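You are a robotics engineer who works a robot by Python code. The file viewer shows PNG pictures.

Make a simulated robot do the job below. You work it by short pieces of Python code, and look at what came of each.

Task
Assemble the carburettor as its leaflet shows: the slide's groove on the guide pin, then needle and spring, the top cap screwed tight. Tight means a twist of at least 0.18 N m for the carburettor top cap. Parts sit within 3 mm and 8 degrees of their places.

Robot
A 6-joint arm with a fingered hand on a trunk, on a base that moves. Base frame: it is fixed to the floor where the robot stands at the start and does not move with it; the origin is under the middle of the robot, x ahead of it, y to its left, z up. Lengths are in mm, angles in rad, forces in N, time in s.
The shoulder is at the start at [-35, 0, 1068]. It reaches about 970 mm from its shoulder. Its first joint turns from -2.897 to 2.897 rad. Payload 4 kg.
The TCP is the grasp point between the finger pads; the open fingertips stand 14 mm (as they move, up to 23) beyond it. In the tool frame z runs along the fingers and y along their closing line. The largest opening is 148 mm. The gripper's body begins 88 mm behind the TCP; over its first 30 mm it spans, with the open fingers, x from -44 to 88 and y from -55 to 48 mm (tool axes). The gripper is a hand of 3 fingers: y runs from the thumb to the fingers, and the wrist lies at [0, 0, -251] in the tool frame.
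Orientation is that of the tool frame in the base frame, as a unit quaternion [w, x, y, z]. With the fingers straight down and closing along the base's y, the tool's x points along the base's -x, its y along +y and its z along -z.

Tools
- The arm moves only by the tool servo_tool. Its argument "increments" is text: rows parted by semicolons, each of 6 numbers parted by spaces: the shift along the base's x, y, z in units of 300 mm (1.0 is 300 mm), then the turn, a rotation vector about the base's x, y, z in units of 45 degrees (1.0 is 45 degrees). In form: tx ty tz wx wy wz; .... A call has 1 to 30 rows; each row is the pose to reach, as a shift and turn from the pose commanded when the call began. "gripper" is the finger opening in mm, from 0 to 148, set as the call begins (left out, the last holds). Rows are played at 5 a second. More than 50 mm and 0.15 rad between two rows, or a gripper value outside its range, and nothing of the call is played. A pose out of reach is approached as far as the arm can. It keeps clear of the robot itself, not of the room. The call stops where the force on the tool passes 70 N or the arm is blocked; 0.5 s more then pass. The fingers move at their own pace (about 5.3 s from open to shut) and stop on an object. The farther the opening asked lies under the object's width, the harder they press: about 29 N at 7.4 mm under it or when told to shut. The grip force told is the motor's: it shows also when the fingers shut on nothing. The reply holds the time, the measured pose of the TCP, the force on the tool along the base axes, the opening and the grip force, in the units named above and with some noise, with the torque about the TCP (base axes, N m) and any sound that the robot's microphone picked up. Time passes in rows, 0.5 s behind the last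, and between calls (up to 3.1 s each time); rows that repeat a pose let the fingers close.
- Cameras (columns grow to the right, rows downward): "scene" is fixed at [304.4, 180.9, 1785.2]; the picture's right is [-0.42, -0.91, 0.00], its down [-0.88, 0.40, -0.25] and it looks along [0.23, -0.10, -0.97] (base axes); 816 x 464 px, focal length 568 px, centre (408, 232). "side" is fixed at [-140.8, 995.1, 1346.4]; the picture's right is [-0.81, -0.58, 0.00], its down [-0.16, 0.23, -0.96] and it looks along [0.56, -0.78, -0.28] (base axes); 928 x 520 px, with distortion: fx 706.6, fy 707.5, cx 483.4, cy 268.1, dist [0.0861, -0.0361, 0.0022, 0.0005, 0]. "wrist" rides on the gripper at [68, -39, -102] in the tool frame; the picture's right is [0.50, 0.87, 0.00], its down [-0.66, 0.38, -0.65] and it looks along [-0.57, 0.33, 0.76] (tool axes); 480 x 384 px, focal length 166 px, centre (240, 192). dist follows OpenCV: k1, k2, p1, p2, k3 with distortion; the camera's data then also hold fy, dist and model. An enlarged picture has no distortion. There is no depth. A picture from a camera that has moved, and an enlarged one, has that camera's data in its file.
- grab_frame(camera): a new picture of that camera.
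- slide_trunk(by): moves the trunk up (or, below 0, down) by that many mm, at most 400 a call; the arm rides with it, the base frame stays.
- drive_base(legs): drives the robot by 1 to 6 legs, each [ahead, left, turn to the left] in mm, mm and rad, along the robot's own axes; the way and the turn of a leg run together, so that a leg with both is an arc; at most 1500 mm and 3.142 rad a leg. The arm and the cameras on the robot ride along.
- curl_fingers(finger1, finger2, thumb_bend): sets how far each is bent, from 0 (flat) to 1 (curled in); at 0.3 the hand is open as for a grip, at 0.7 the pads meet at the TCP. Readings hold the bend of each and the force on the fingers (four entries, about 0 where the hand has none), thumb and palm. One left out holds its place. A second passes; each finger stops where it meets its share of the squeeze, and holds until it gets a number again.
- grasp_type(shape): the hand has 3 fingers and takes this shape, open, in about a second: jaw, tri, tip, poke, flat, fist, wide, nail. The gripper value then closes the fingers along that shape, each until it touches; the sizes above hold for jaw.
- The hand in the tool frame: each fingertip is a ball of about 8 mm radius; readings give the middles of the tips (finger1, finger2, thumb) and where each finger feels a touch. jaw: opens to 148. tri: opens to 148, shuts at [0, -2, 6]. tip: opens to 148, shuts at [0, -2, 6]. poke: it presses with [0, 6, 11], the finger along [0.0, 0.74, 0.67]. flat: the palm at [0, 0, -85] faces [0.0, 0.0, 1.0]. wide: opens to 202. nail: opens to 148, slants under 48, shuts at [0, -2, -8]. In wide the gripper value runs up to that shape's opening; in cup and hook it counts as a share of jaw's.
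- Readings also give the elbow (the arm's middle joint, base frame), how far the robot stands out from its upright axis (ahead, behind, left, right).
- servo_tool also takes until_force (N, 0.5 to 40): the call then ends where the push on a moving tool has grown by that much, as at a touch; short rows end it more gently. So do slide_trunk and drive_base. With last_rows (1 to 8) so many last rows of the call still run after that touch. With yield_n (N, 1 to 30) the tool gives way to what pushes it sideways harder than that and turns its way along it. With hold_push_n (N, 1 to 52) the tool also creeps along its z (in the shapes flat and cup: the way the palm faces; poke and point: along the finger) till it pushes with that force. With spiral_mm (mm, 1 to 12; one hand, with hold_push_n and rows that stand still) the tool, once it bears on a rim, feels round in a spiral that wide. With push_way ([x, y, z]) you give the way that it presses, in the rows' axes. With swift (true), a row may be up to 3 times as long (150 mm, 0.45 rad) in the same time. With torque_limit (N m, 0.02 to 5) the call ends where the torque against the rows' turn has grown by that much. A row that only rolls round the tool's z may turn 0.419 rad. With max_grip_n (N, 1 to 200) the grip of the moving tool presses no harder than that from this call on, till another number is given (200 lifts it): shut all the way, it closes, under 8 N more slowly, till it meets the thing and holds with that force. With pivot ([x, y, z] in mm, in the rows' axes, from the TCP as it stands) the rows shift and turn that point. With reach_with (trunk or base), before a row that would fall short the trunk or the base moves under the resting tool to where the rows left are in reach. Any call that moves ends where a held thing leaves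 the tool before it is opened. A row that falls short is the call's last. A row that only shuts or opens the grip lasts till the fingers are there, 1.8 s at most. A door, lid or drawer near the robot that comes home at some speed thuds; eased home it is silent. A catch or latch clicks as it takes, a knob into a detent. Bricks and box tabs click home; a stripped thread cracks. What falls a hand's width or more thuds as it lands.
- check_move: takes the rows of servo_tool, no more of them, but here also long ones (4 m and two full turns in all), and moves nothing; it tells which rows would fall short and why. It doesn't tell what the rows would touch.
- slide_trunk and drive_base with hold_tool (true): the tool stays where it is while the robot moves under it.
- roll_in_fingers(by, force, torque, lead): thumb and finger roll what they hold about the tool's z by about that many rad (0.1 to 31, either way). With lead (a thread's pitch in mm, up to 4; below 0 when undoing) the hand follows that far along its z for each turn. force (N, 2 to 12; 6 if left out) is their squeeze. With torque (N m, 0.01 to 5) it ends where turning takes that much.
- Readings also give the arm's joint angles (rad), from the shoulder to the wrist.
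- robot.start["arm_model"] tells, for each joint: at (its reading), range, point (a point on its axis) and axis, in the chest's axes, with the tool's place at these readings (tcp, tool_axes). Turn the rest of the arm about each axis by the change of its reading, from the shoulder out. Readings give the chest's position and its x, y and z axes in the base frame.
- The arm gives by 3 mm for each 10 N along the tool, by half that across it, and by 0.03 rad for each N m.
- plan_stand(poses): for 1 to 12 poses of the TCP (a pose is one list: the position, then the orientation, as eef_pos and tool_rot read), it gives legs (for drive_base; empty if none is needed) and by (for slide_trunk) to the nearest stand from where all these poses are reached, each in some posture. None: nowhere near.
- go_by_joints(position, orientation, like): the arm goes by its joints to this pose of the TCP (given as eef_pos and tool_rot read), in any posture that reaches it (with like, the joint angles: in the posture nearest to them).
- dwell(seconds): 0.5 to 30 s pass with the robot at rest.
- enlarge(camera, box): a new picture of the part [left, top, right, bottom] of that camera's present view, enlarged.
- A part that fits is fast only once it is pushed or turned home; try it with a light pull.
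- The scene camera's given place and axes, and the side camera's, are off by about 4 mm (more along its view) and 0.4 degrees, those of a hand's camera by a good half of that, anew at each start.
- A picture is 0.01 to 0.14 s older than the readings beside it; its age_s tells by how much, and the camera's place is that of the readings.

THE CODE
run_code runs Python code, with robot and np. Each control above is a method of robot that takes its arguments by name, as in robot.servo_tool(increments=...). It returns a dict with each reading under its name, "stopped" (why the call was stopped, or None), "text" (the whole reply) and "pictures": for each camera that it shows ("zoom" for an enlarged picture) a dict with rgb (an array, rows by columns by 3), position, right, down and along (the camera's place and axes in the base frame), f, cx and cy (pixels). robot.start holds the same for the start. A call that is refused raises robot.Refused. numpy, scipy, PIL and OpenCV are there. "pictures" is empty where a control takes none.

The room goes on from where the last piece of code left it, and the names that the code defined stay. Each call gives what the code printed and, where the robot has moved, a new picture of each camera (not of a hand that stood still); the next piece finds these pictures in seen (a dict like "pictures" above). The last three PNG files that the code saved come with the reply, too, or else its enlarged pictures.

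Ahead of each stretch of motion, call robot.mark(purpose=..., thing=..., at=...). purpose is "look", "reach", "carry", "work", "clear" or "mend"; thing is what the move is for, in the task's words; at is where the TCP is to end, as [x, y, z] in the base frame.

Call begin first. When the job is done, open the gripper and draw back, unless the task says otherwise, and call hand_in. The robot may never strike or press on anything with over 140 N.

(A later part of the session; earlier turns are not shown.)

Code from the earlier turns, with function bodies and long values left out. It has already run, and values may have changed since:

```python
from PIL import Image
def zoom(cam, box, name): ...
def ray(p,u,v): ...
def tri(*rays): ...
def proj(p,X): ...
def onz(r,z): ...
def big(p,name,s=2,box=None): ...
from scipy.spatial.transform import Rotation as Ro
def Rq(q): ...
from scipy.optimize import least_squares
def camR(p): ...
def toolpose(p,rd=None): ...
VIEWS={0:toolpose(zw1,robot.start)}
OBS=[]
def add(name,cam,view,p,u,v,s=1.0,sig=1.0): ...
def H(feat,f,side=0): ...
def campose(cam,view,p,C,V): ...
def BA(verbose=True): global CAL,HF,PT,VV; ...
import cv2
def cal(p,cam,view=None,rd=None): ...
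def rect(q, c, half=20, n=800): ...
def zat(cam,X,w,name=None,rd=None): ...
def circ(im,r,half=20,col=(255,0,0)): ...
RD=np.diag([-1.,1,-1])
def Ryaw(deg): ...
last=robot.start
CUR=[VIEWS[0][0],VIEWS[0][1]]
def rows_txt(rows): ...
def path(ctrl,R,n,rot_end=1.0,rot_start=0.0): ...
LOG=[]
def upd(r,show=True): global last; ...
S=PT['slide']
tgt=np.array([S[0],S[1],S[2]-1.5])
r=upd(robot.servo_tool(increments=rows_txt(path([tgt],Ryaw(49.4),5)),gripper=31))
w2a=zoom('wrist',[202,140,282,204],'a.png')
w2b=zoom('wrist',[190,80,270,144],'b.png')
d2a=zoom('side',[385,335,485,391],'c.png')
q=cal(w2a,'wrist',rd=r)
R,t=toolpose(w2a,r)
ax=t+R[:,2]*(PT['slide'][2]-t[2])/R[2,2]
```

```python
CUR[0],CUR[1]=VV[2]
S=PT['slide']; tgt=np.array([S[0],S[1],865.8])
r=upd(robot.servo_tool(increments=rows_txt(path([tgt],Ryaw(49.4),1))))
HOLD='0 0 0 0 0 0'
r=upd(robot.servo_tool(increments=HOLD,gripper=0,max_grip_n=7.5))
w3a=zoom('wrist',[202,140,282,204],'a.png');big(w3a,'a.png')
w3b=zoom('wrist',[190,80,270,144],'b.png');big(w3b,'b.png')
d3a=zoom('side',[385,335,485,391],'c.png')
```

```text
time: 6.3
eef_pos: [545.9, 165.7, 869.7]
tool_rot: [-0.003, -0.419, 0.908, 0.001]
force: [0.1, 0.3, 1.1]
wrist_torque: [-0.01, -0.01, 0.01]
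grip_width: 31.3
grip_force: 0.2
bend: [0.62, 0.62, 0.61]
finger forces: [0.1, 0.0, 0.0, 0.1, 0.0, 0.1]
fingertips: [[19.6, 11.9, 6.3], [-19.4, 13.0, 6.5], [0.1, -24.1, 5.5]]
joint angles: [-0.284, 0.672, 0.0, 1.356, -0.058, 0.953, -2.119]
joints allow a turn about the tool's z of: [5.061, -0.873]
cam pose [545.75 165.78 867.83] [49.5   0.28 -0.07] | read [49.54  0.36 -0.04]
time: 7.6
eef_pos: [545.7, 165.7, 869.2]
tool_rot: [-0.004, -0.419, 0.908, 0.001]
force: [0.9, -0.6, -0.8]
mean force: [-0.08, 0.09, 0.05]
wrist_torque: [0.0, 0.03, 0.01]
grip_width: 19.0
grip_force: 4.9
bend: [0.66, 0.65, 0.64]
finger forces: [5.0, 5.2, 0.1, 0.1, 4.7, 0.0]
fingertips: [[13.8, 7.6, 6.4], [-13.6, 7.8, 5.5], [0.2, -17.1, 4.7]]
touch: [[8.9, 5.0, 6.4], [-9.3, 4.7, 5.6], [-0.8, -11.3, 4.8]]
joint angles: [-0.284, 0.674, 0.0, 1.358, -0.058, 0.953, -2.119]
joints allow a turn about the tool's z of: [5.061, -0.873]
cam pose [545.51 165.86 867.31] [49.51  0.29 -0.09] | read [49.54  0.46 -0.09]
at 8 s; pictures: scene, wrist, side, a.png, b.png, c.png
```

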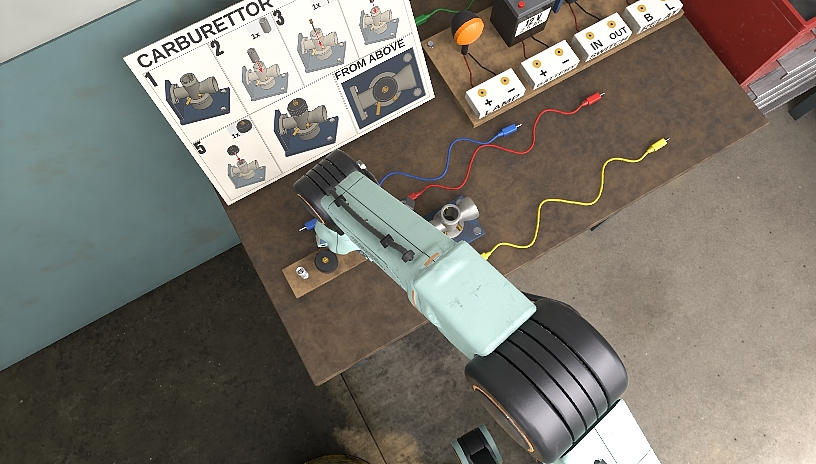

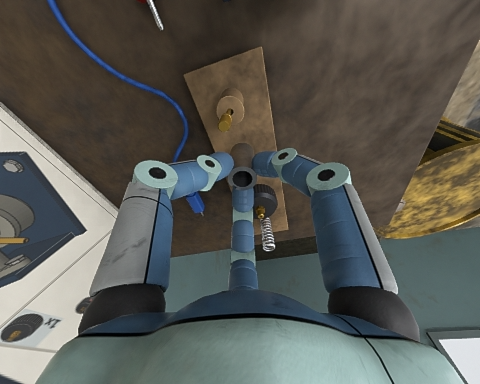

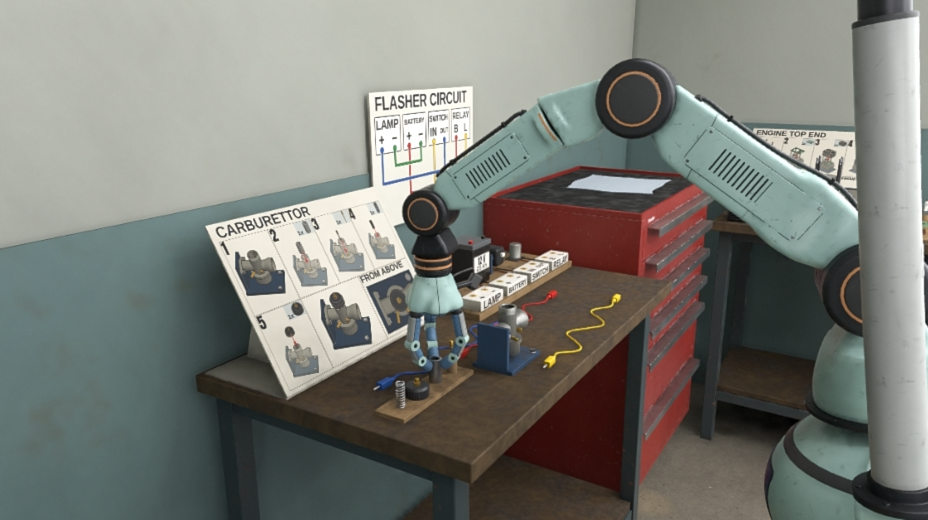

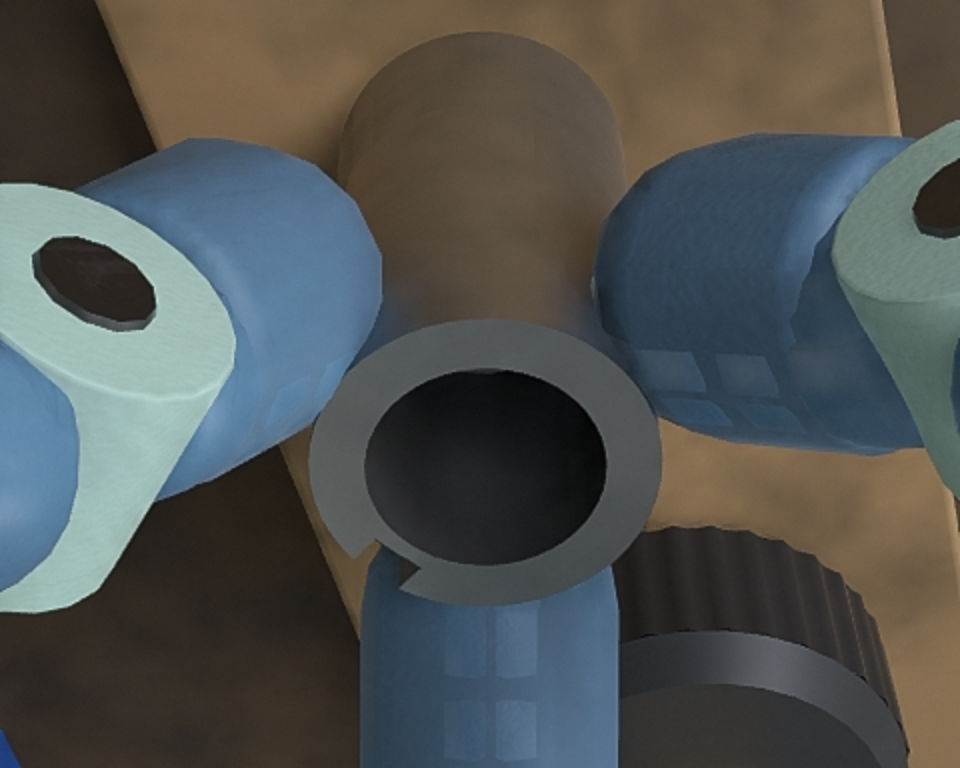

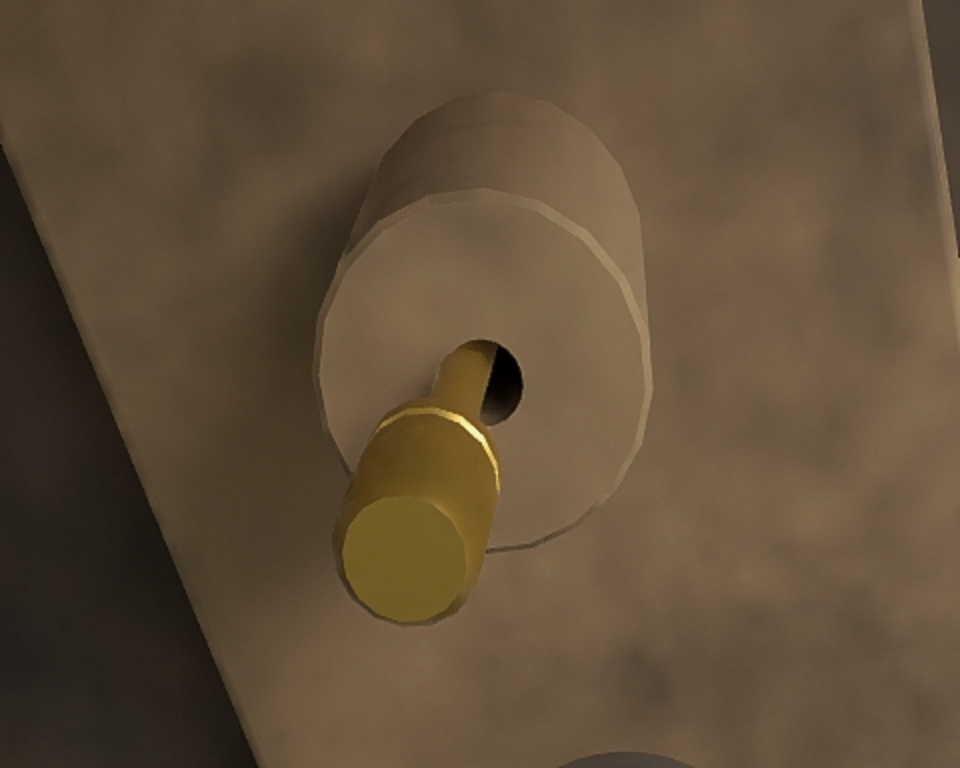

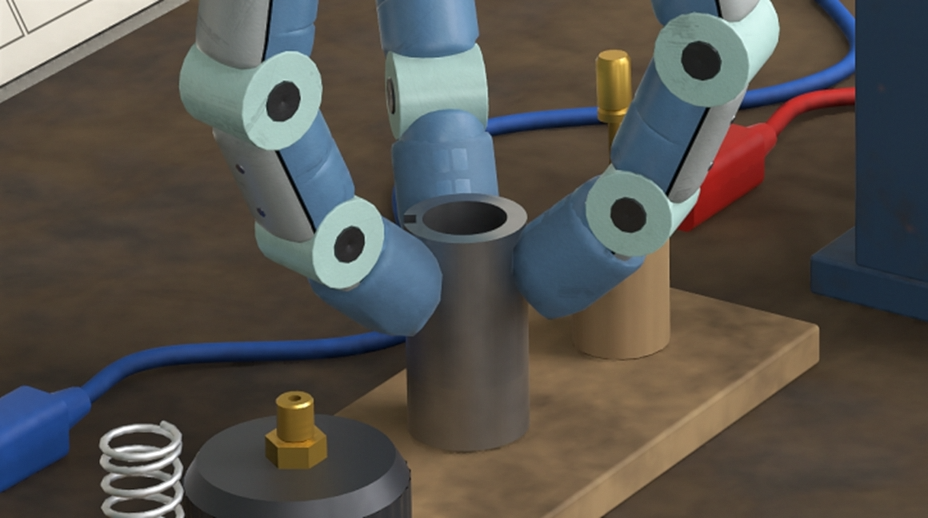

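```python
q=cal(w3a,'wrist',rd=r)
pts=[onz(ray(q,u/2,v/2),867.5) for u,v in [(355,558),(377,539),(422,569),(401,590),(486,471)]]
m=np.mean(pts[:4],axis=0)-pts[4];ga=np.degrees(np.arctan2(m[1],m[0]));print(ga)
B=PT['bore']
yaw=49.5-(ga-5.0)
tgt=np.array([B[0],B[1],970.5])
rows=path([[546,166,1010],[B[0]+4,B[1]+15,1015],tgt],Ryaw(yaw),16,0.9,0.2)
for d,w in rows: print(CUR[1]+d,np.degrees(w[2]))
assert all((CUR[1]+d)[2]>935 for d,w in rows if (CUR[1]+d)[1]<142)
robot.mark(purpose='carry',thing='slide',at=[float(B[0]),float(B[1]),940.])
r=upd(robot.servo_tool(increments=rows_txt(rows)))
w4a=zoom('wrist',[202,140,282,204],'a.png');big(w4a,'a.png')
w4b=zoom('wrist',[202,115,282,179],'b.png');big(w4b,'b.png')
d4a=zat('side',B+[0,0,22],100,'c.png')
```

```text
39.8578357614881
[545.61 165.76 871.03] -0.0
[545.57 165.53 878.86] -0.0
[545.34 164.53 890.98] -0.0
[544.73 161.97 906.54] -0.5083235131050536
[543.47 156.88 924.46] -2.4125510485259385
[541.32 148.26 943.29] -5.448592656094796
[538.1  135.49 961.23] -9.31860252735163
[533.87 118.76 976.39] -13.724734853836454
[528.9   99.2  987.37] -18.36914382708927
[523.63  78.5  993.63] -22.953983638650087
[518.5   58.4  995.27] -27.181408480058913
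[513.92  40.5  992.79] -30.75357254285576
[510.28  26.32 987.03] -33.37263001858062
[507.9   17.1  979.52] -34.74073509877352
[506.79  12.86 973.06] -34.87099299900669
[506.52  11.84 970.5 ] -34.87099299900669
time: 11.2
eef_pos: [508.5, 9.5, 968.5]
tool_rot: [0.0, -0.127, 0.992, 0.001]
force: [-0.1, -0.2, -0.8]
wrist_torque: [0.0, 0.01, 0.01]
grip_width: 18.9
grip_force: 5.1
bend: [0.66, 0.66, 0.64]
finger forces: [4.4, 4.9, 0.0, 0.1, 4.8, 0.1]
fingertips: [[15.1, 7.2, 6.3], [-13.6, 7.8, 5.5], [-0.1, -17.6, 6.3]]
touch: [[9.4, 5.3, 5.4], [-8.8, 5.0, 5.5], [-0.9, -11.7, 5.8]]
joint angles: [-0.019, 0.382, 0.0, 1.564, -0.003, 1.025, -1.806]
joints allow a turn about the tool's z of: [4.712, -1.222]
cam pose [508.14  11.04 967.43] [14.61  0.2   0.02] | read [14.59  0.01  0.11]
at 11 s; pictures: scene, wrist, side, a.png, b.png, c.png
```

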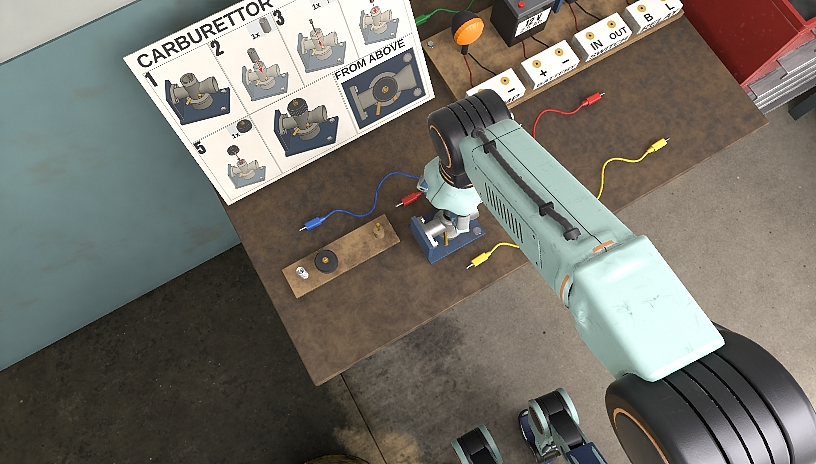

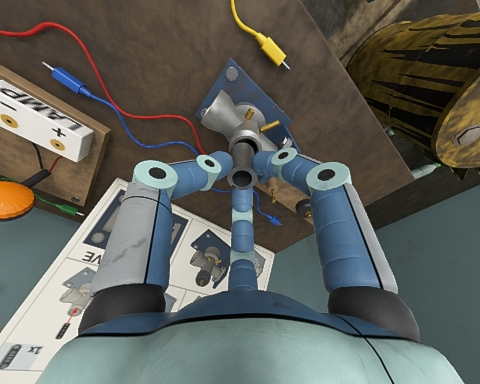

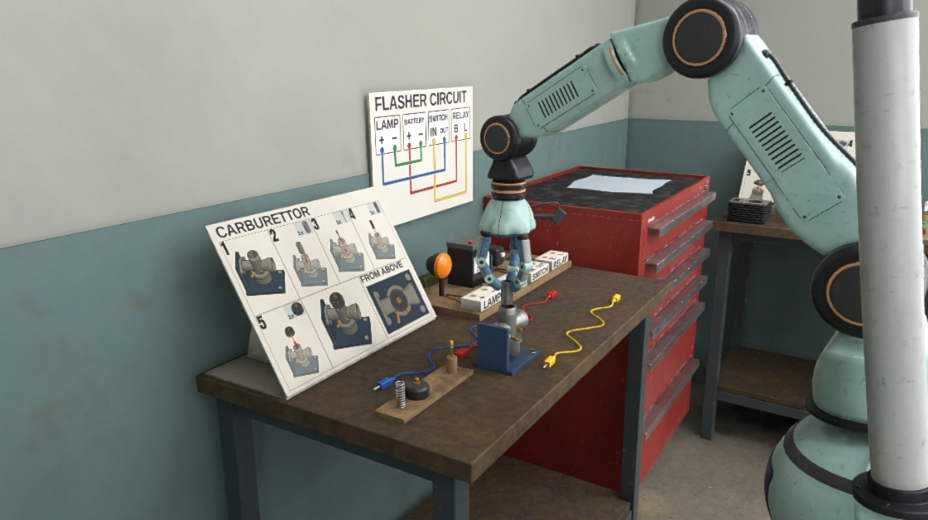

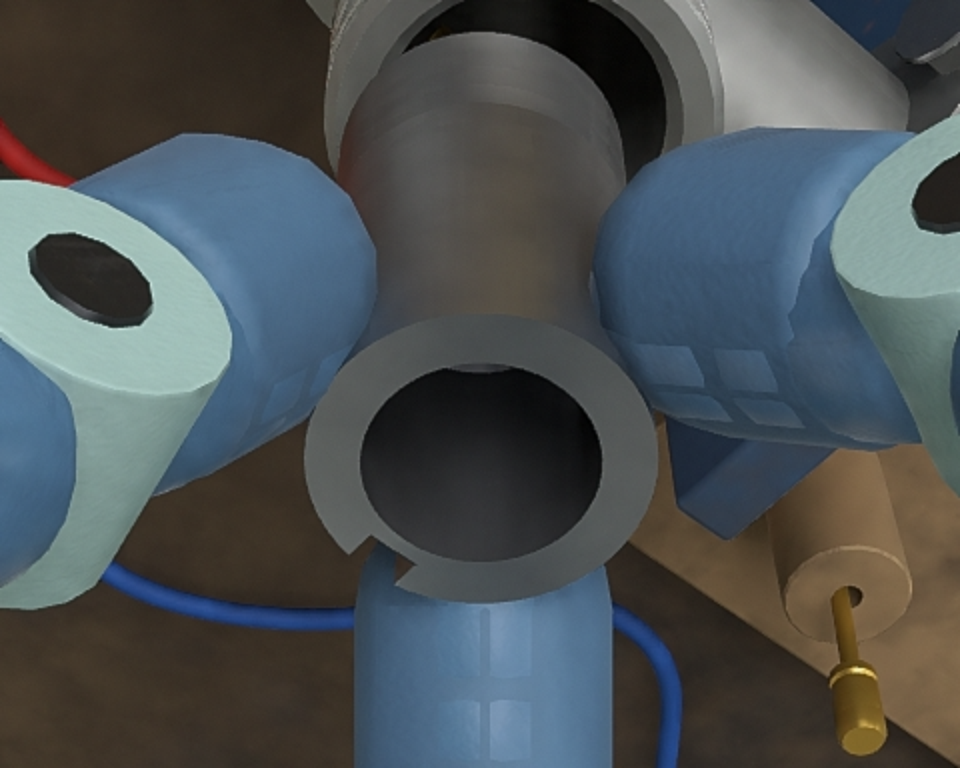

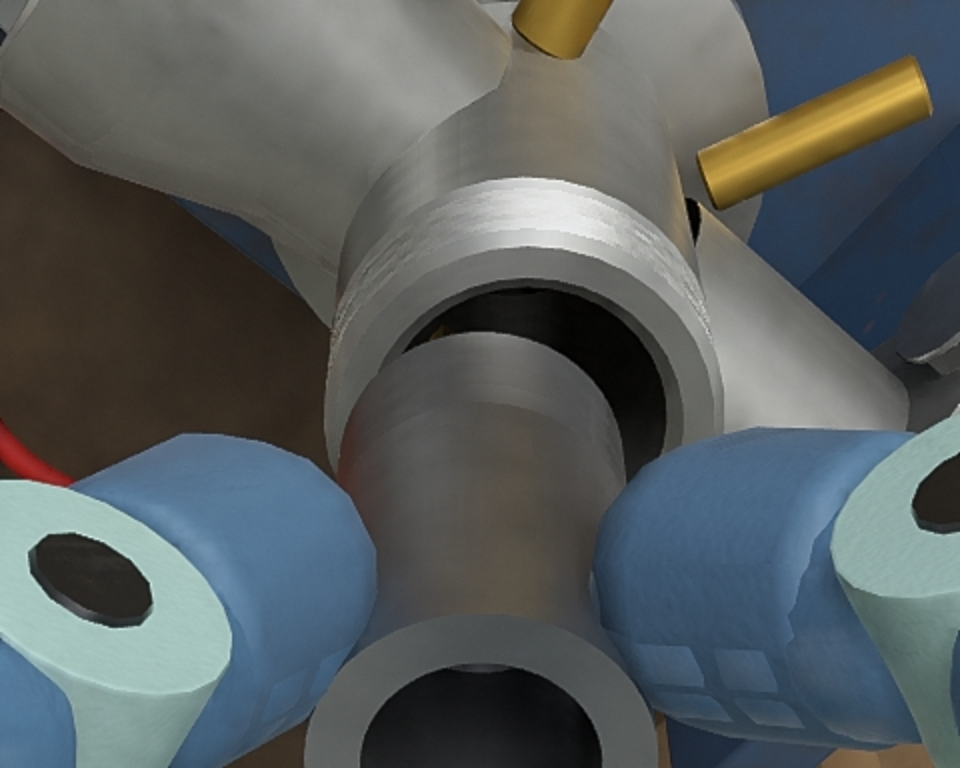

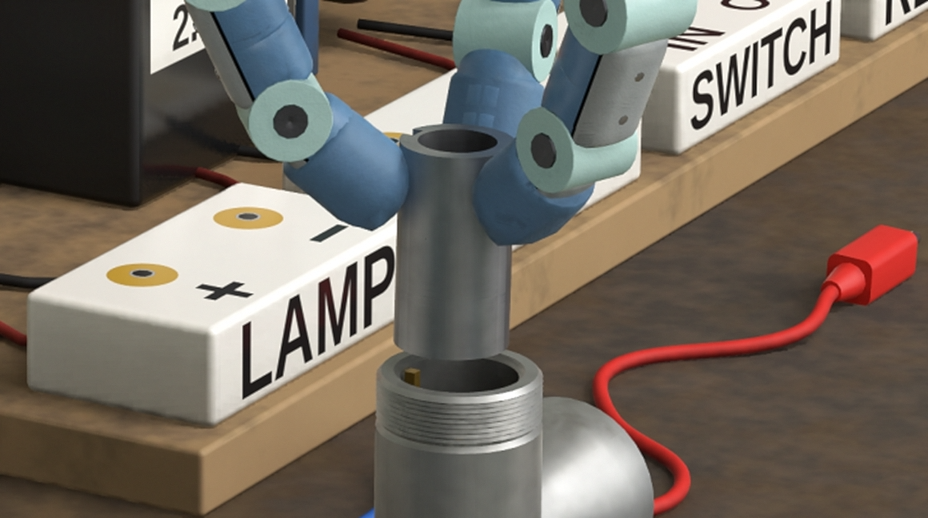

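```python
from scipy.ndimage import map_coordinates,gaussian_filter
def cpts(c,rad,n=(0,0,1),ang=None):
    n=np.array(n,float);n/=np.linalg.norm(n);e1=np.array([1,0,0.])-n*n[0];e1/=np.linalg.norm(e1);e2=np.cross(n,e1)
    a=np.radians(np.arange(0,360,4) if ang is None else ang)
    return np.array(c)+rad*(np.cos(a)[:,None]*e1+np.sin(a)[:,None]*e2)
def overlay(q,curves,name,s=2,box=None):
    im=cv2.resize(q['rgb'],None,fx=s,fy=s,interpolation=cv2.INTER_CUBIC)
    cols=[(255,0,0),(0,255,0),(255,255,0),(0,255,255),(255,0,255)]
    for i,c in enumerate(curves):
        for u,v in proj(q,np.atleast_2d(c))*s-.5: cv2.circle(im,(int(u*16),int(v*16)),14,cols[i%5],-1,cv2.LINE_AA,4)
    if box: im=im[box[1]*s:box[3]*s,box[0]*s:box[2]*s]
    Image.fromarray(im).save(name)
def cdist(q,C,uv):
    P=proj(q,C);uv=np.array(uv,float)
    i=np.argmin(np.linalg.norm(P-uv,axis=1));t=P[(i+1)%len(P)]-P[i-1];t/=np.linalg.norm(t)
    d=uv-P[i];return t[0]*d[1]-t[1]*d[0]
FINE=np.arange(0,360,.5)
q=cal(w4b,'wrist',rd=r)
f=lambda x:[cdist(q,cpts([x[0],x[1],B[2]],12.5,ang=FINE),np.array(p)/2) for p in[(527,278),(682,425)]]+[cdist(q,cpts([x[0],x[1],B[2]-1],15.9,ang=FINE),np.array(p)/2) for p in[(325,415),(724,420)]]
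s=least_squares(f,B[:2],diff_step=1e-5);print(s.x,s.fun)
uv=proj(q,[*s.x,B[2]])
VIEWS[4]=toolpose(w4a,r)
add('bore','wrist',4,w4b,*uv,1,1);add('hold','wrist',4,w4a,849,597,2,1);add('needle','wrist',4,w4a,864,738,2,1.5)
add('bore','side',4,d4a,460,374,1,1.2);add('lp','side',4,d4a,142.5,274.5);add('lm','side',4,d4a,247.5,217)
BA(False);print(PT['bore'],VV[4][1],Ro.from_matrix(VV[4][0]@RD.T).as_euler('zyx',degrees=True))
B=PT['bore']
qa=cal(w4a,'wrist',4);qb=cal(w4b,'wrist',4);qd=cal(d4a,'side')
top,e=tri(ray(qa,481.5/2,467/2),ray(qd,457,141));print('top',top,e)
def f(x):
    n=np.array([x[0],x[1],40]);bot=top-n/np.linalg.norm(n)*x[2];C=cpts(bot,11,n,FINE)
    return [cdist(qb,C,(487/2,332/2)),cdist(qb,C,(621/2,440/2)),cdist(qb,C,(345/2,440/2)),cdist(qd,C,(394.5,340)),cdist(qd,C,(509.5,340)),cdist(qd,C,(452,360))]
s=least_squares(f,[0,0,40.],diff_step=None);print(s.x,s.fun)
n=np.array([s.x[0],s.x[1],40]);n/=np.linalg.norm(n);bot=top-n*s.x[2];print('bot',bot)
cur=[cpts(top,11,n),cpts(bot,11,n),cpts(B,12.5),cpts(B,15),cpts(top,7.5,n)]
overlay(qb,cur,'a.png',3,(120,80,400,384));overlay(qd,cur,'b.png',3,(340,100,580,420))
pts=[onz(ray(qa,u/2,v/2),top[2]) for u,v in [(350,555),(372,536),(416,566),(394,587),(481.5,467)]]
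m=np.mean(pts[:4],axis=0)-pts[4];ga=np.degrees(np.arctan2(m[1],m[0]));print(ga)
```

```text
[506.06  12.65] [-0.07  0.32  1.05  0.73]
[506.25  12.1  922.26] [508.57   9.86 967.9 ] [14.6   0.19  0.01]
top [509.13   9.44 967.6 ] [0.03, 0.03]
[ 0.01 -0.71 40.07] [ 0.7  -0.34 -0.46  0.63  0.08 -0.27]
bot [509.12  10.16 927.54]
4.827795867823039
at 11 s; pictures: a.png, b.png
```

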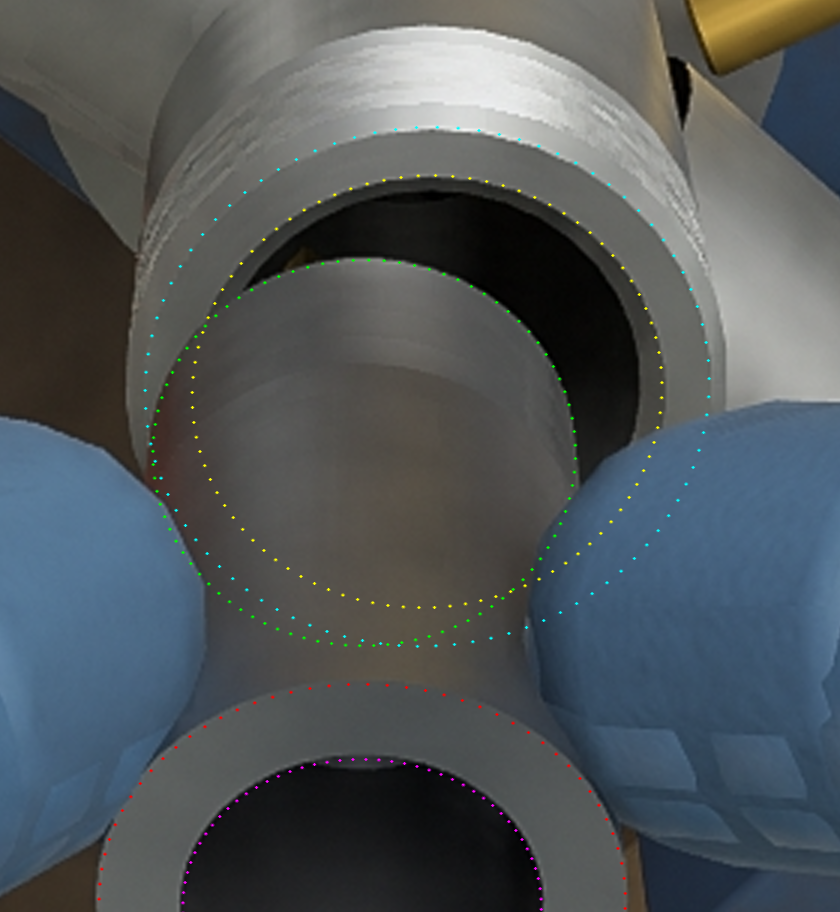

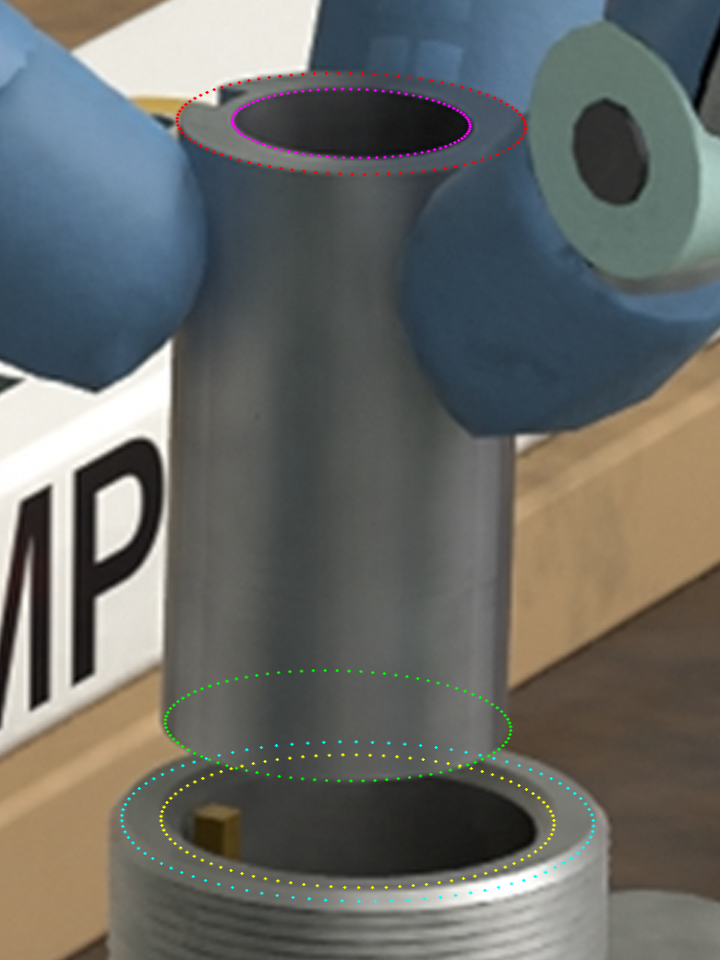

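```python
def small(d,wdeg=(0,0,0),n=2,**kw):
    rows=[(np.array(d,float)*k/n,np.radians(wdeg)*k/n) for k in range(1,n+1)]
    return upd(robot.servo_tool(increments=rows_txt(rows),**kw))
Rv,tv=VV[4]
top_t=Rv.T@(top-tv);bot_t=Rv.T@(bot-tv)
r=small([B[0]-bot[0],B[1]-bot[1],-3.3],(-0.9,0,0),2,pivot=[0,0,-40])
w5b=zoom('wrist',[202,115,282,179],'b.png');big(w5b,'b.png')
d5a=zat('side',B+[0,0,22],100,'c.png')
print(d5a['cx'],d4a['cx'],d5a['cy'],d4a['cy'])
```

```text
time: 12.1
eef_pos: [505.5, 14.2, 965.4]
tool_rot: [0.0, -0.128, 0.992, -0.009]
force: [0.3, 0.5, -0.9]
wrist_torque: [0.0, 0.0, -0.01]
grip_width: 18.9
grip_force: 5.5
bend: [0.66, 0.66, 0.64]
finger forces: [4.4, 4.8, 0.0, 0.0, 4.8, 0.0]
fingertips: [[15.1, 7.2, 6.3], [-13.6, 7.8, 5.5], [0.0, -17.4, 5.8]]
touch: [[8.6, 4.8, 6.3], [-9.7, 4.9, 6.1], [-0.9, -11.6, 6.6]]
joint angles: [-0.037, 0.377, 0.0, 1.581, -0.03, 1.011, -1.775]
joints allow a turn about the tool's z of: [4.712, -1.222]
cam pose [504.86  15.06 964.85] [14.75 -0.   -1.  ] | read [14.7  -0.13 -1.02]
236.1 236.1 19.8 19.8
at 12 s; pictures: scene, wrist, side, b.png, c.png
```

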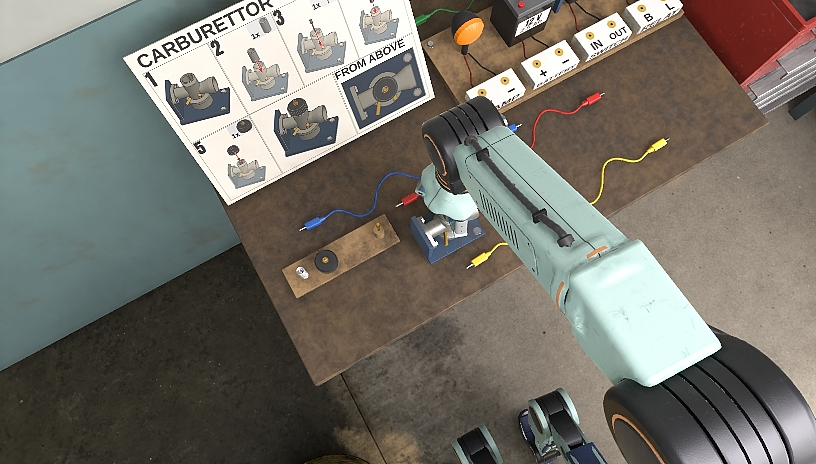

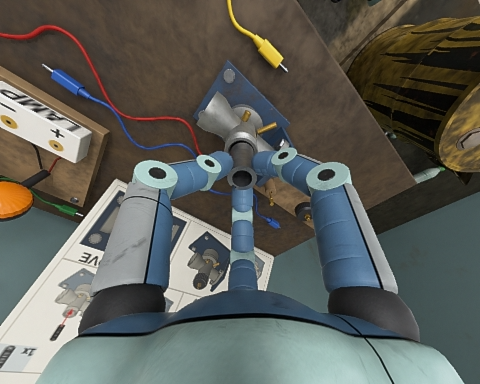

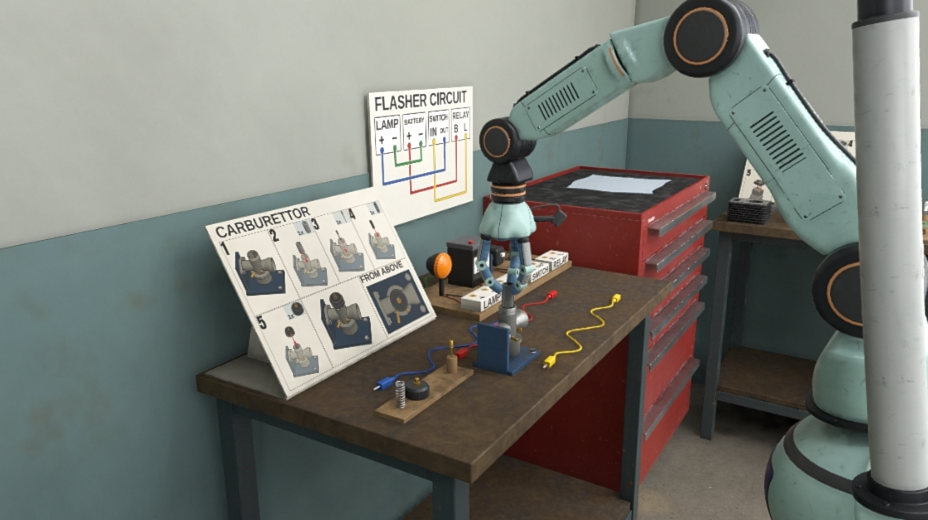

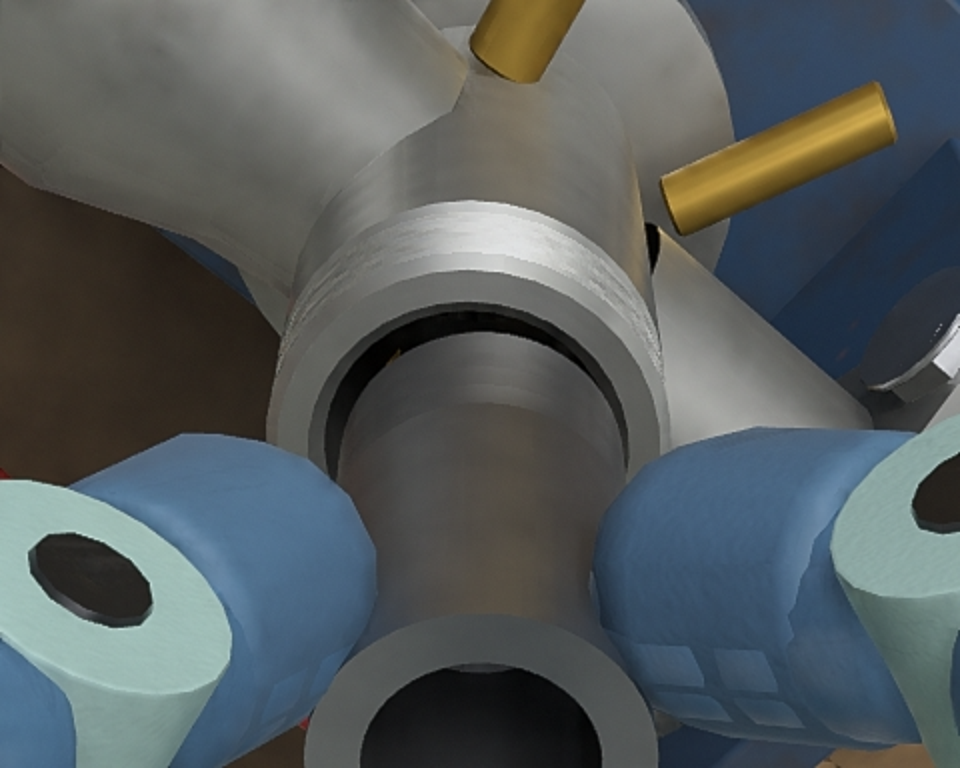

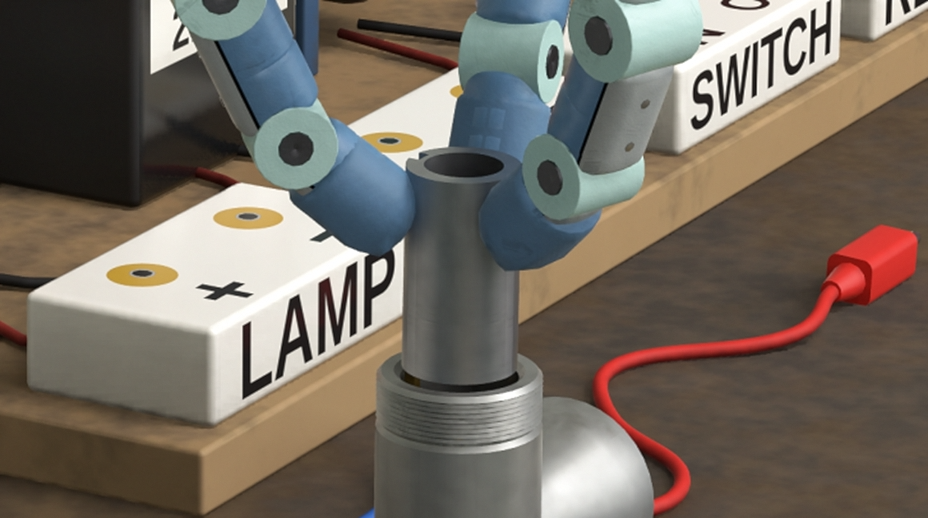

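```python
def pose_from(wp,bore_pts,side_p,top_uv):
    R,t0=toolpose(wp,last)
    qd=cal(side_p,'side')
    def f(x):
        VV['tmp']=(R,t0+x);q=cal(wp,'wrist','tmp')
        e=[cdist(q,cpts(B-[0,0,dz],rad,ang=FINE),np.array([u,v])/2) for u,v,rad,dz in bore_pts]
        return e+list(proj(qd,t0+x+R@top_t)-top_uv)
    s=least_squares(f,[0,0,0.]);return R,t0+s.x,s.fun
R,t,e=pose_from(w5b,[(470,302,12.5,0),(266,440,15.9,1),(670,440,15.9,1),(470,271,15,0)],d5a,(464,164.5))
print(t,e,'top',t+R@top_t,'bot',t+R@bot_t,B)
```

```text
[504.68  13.31 964.84] [ 0.37  0.73  0.7  -0.38 -0.05  0.15] top [505.24  12.89 964.55] bot [505.36  12.9  924.48] [506.25  12.1  922.26]
at 12 s; pictures: none, as the robot has not moved
```

```python
robot.mark(purpose='carry',thing='slide',at=[float(B[0]),float(B[1]),938.])
rows=[([0.8,-0.5,-1.0],[0,0,0]),([0.8,-0.5,-2.2],[0,0,0]),([0.8,-0.5,-3.5],[0,0,0]),([0.8,-0.5,-5],[0,0,0]),([0.8,-0.5,-7],[0,0,0]),([0.8,-0.5,-9],[0,0,0])]
r=upd(robot.servo_tool(increments=rows_txt(rows),until_force=3))
w6b=zoom('wrist',[202,130,282,194],'b.png');big(w6b,'b.png')
d6a=zat('side',B+[0,0,22],100,'c.png')
```

```text
time: 13.6
eef_pos: [506.0, 13.6, 956.4]
tool_rot: [0.0, -0.127, 0.992, -0.009]
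force: [1.0, 0.1, 0.1]
wrist_torque: [0.01, 0.0, 0.0]
grip_width: 18.9
grip_force: 5.2
bend: [0.66, 0.66, 0.64]
finger forces: [3.9, 4.9, 0.0, 0.0, 5.3, 0.0]
fingertips: [[15.1, 7.2, 6.3], [-13.6, 7.8, 5.5], [0.0, -17.4, 5.8]]
touch: [[8.8, 5.1, 6.0], [-9.2, 4.9, 6.0], [-0.8, -12.4, 5.0]]
joint angles: [-0.037, 0.386, 0.0, 1.593, -0.03, 0.99, -1.773]
joints allow a turn about the tool's z of: [4.712, -1.222]
cam pose [503.4   13.11 954.7 ] [14.69  0.   -1.05] | read [14.59 -0.13 -1.02]
at 14 s; pictures: scene, wrist, side, b.png, c.png
```

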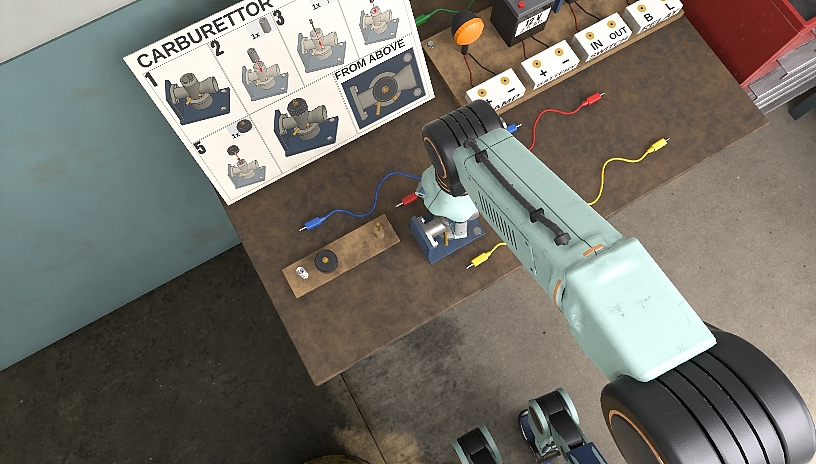

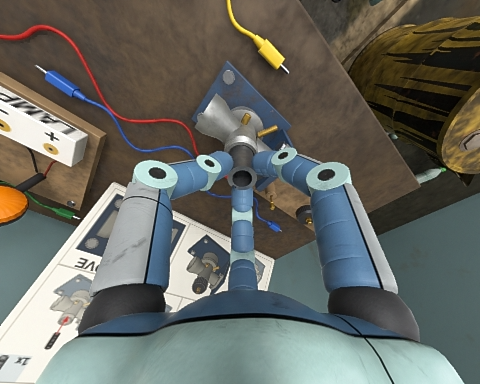

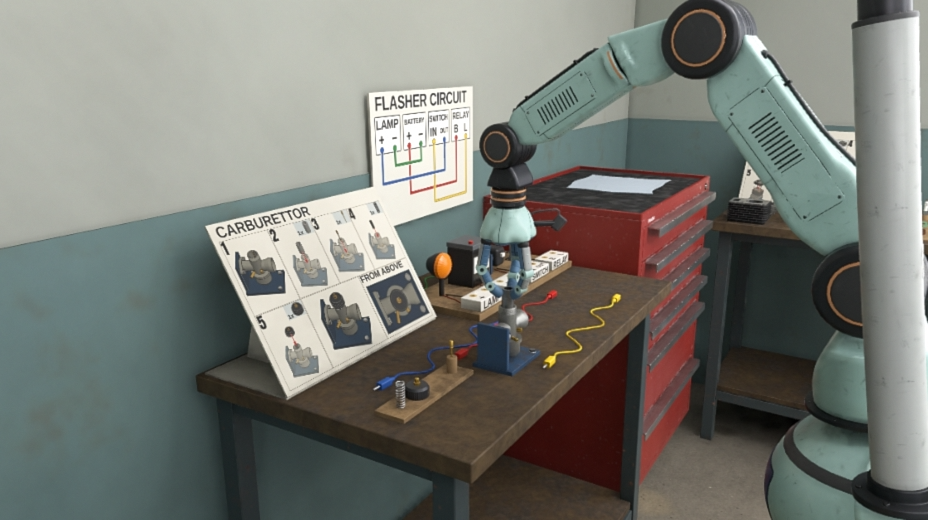

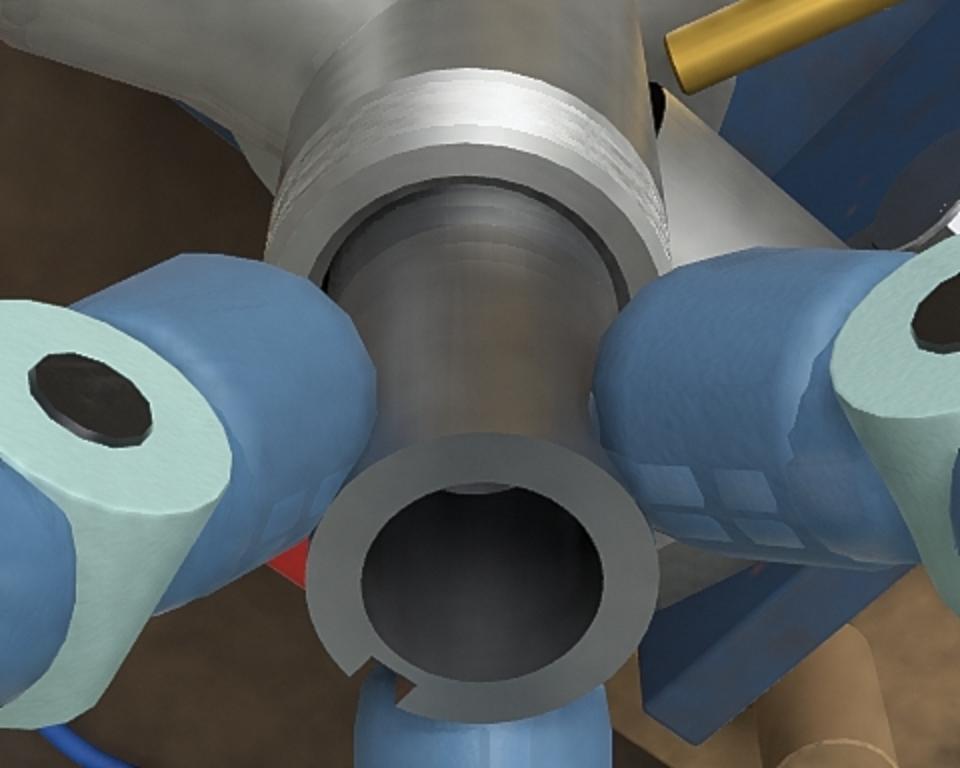

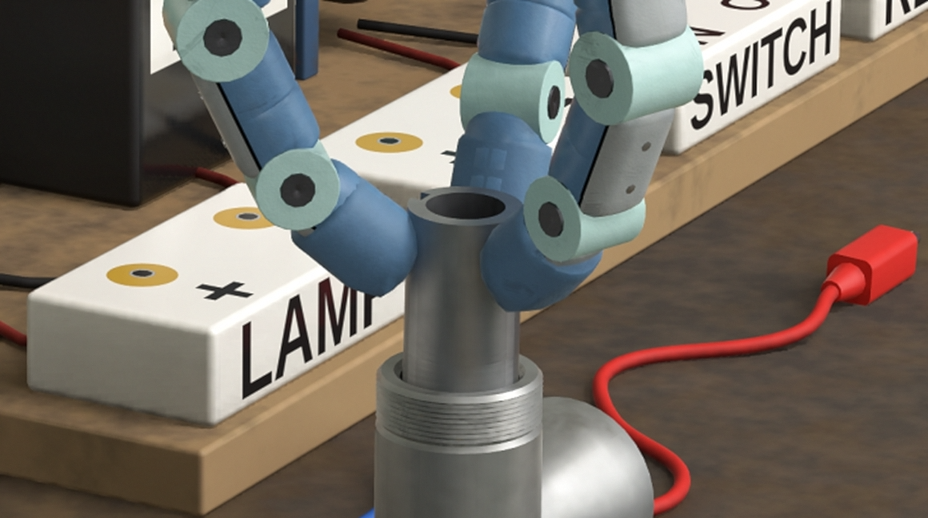

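```python
rows=[([0.9*min(1,k/2),-0.4*min(1,k/2),-17.5*k/5],[0,0,0]) for k in range(1,6)]
r=upd(robot.servo_tool(increments=rows_txt(rows),until_force=4))
d7a=zat('side',B+[0,0,22],100,'a.png')
if r['stopped'] is None:
    robot.mark(purpose='clear',thing='slide',at=[float(B[0]),float(B[1]),938.])
    r=upd(robot.servo_tool(increments=HOLD,gripper=30))
w7b=zoom('wrist',[202,130,282,194],'b.png');big(w7b,'b.png')
d7a=zat('side',B+[0,0,22],100,'c.png')
```

```text
time: 15.1
eef_pos: [505.9, 12.4, 940.3]
tool_rot: [0.0, -0.127, 0.992, -0.009]
force: [-0.2, 0.3, 0.2]
wrist_torque: [-0.02, -0.02, -0.04]
grip_width: 19.1
grip_force: 5.3
bend: [0.66, 0.65, 0.64]
finger forces: [4.0, 5.3, 0.1, 0.0, 4.8, 0.1]
fingertips: [[14.3, 7.9, 6.0], [-15.0, 7.4, 5.6], [0.1, -17.4, 5.2]]
touch: [[9.3, 5.6, 5.2], [-9.8, 4.4, 6.2], [-0.6, -11.2, 4.9]]
joint angles: [-0.035, 0.412, 0.0, 1.604, -0.03, 0.955, -1.775]
joints allow a turn about the tool's z of: [4.712, -1.222]
cam pose [505.42  12.82 939.57] [14.49 -0.07 -1.05] | read [14.59 -0.13 -1.02]
time: 16.2
eef_pos: [505.6, 11.9, 940.1]
tool_rot: [0.0, -0.127, 0.992, -0.009]
force: [-0.3, -0.4, 0.4]
mean force: [-0.06, 0.26, -0.52]
wrist_torque: [0.01, 0.0, 0.02]
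grip_width: 29.3
grip_force: 0.1
bend: [0.62, 0.62, 0.62]
finger forces: [0.1, 0.0, 0.1, 0.1, 0.1, 0.1]
fingertips: [[19.9, 11.4, 5.8], [-19.6, 10.8, 6.1], [0.5, -21.0, 6.2]]
joint angles: [-0.033, 0.41, 0.0, 1.606, -0.03, 0.953, -1.775]
joints allow a turn about the tool's z of: [4.712, -1.222]
cam pose [505.17  12.29 939.39] [14.49 -0.09 -1.06] | read [14.59 -0.13 -1.02]
at 16 s; pictures: scene, wrist, side, a.png, b.png, c.png
```

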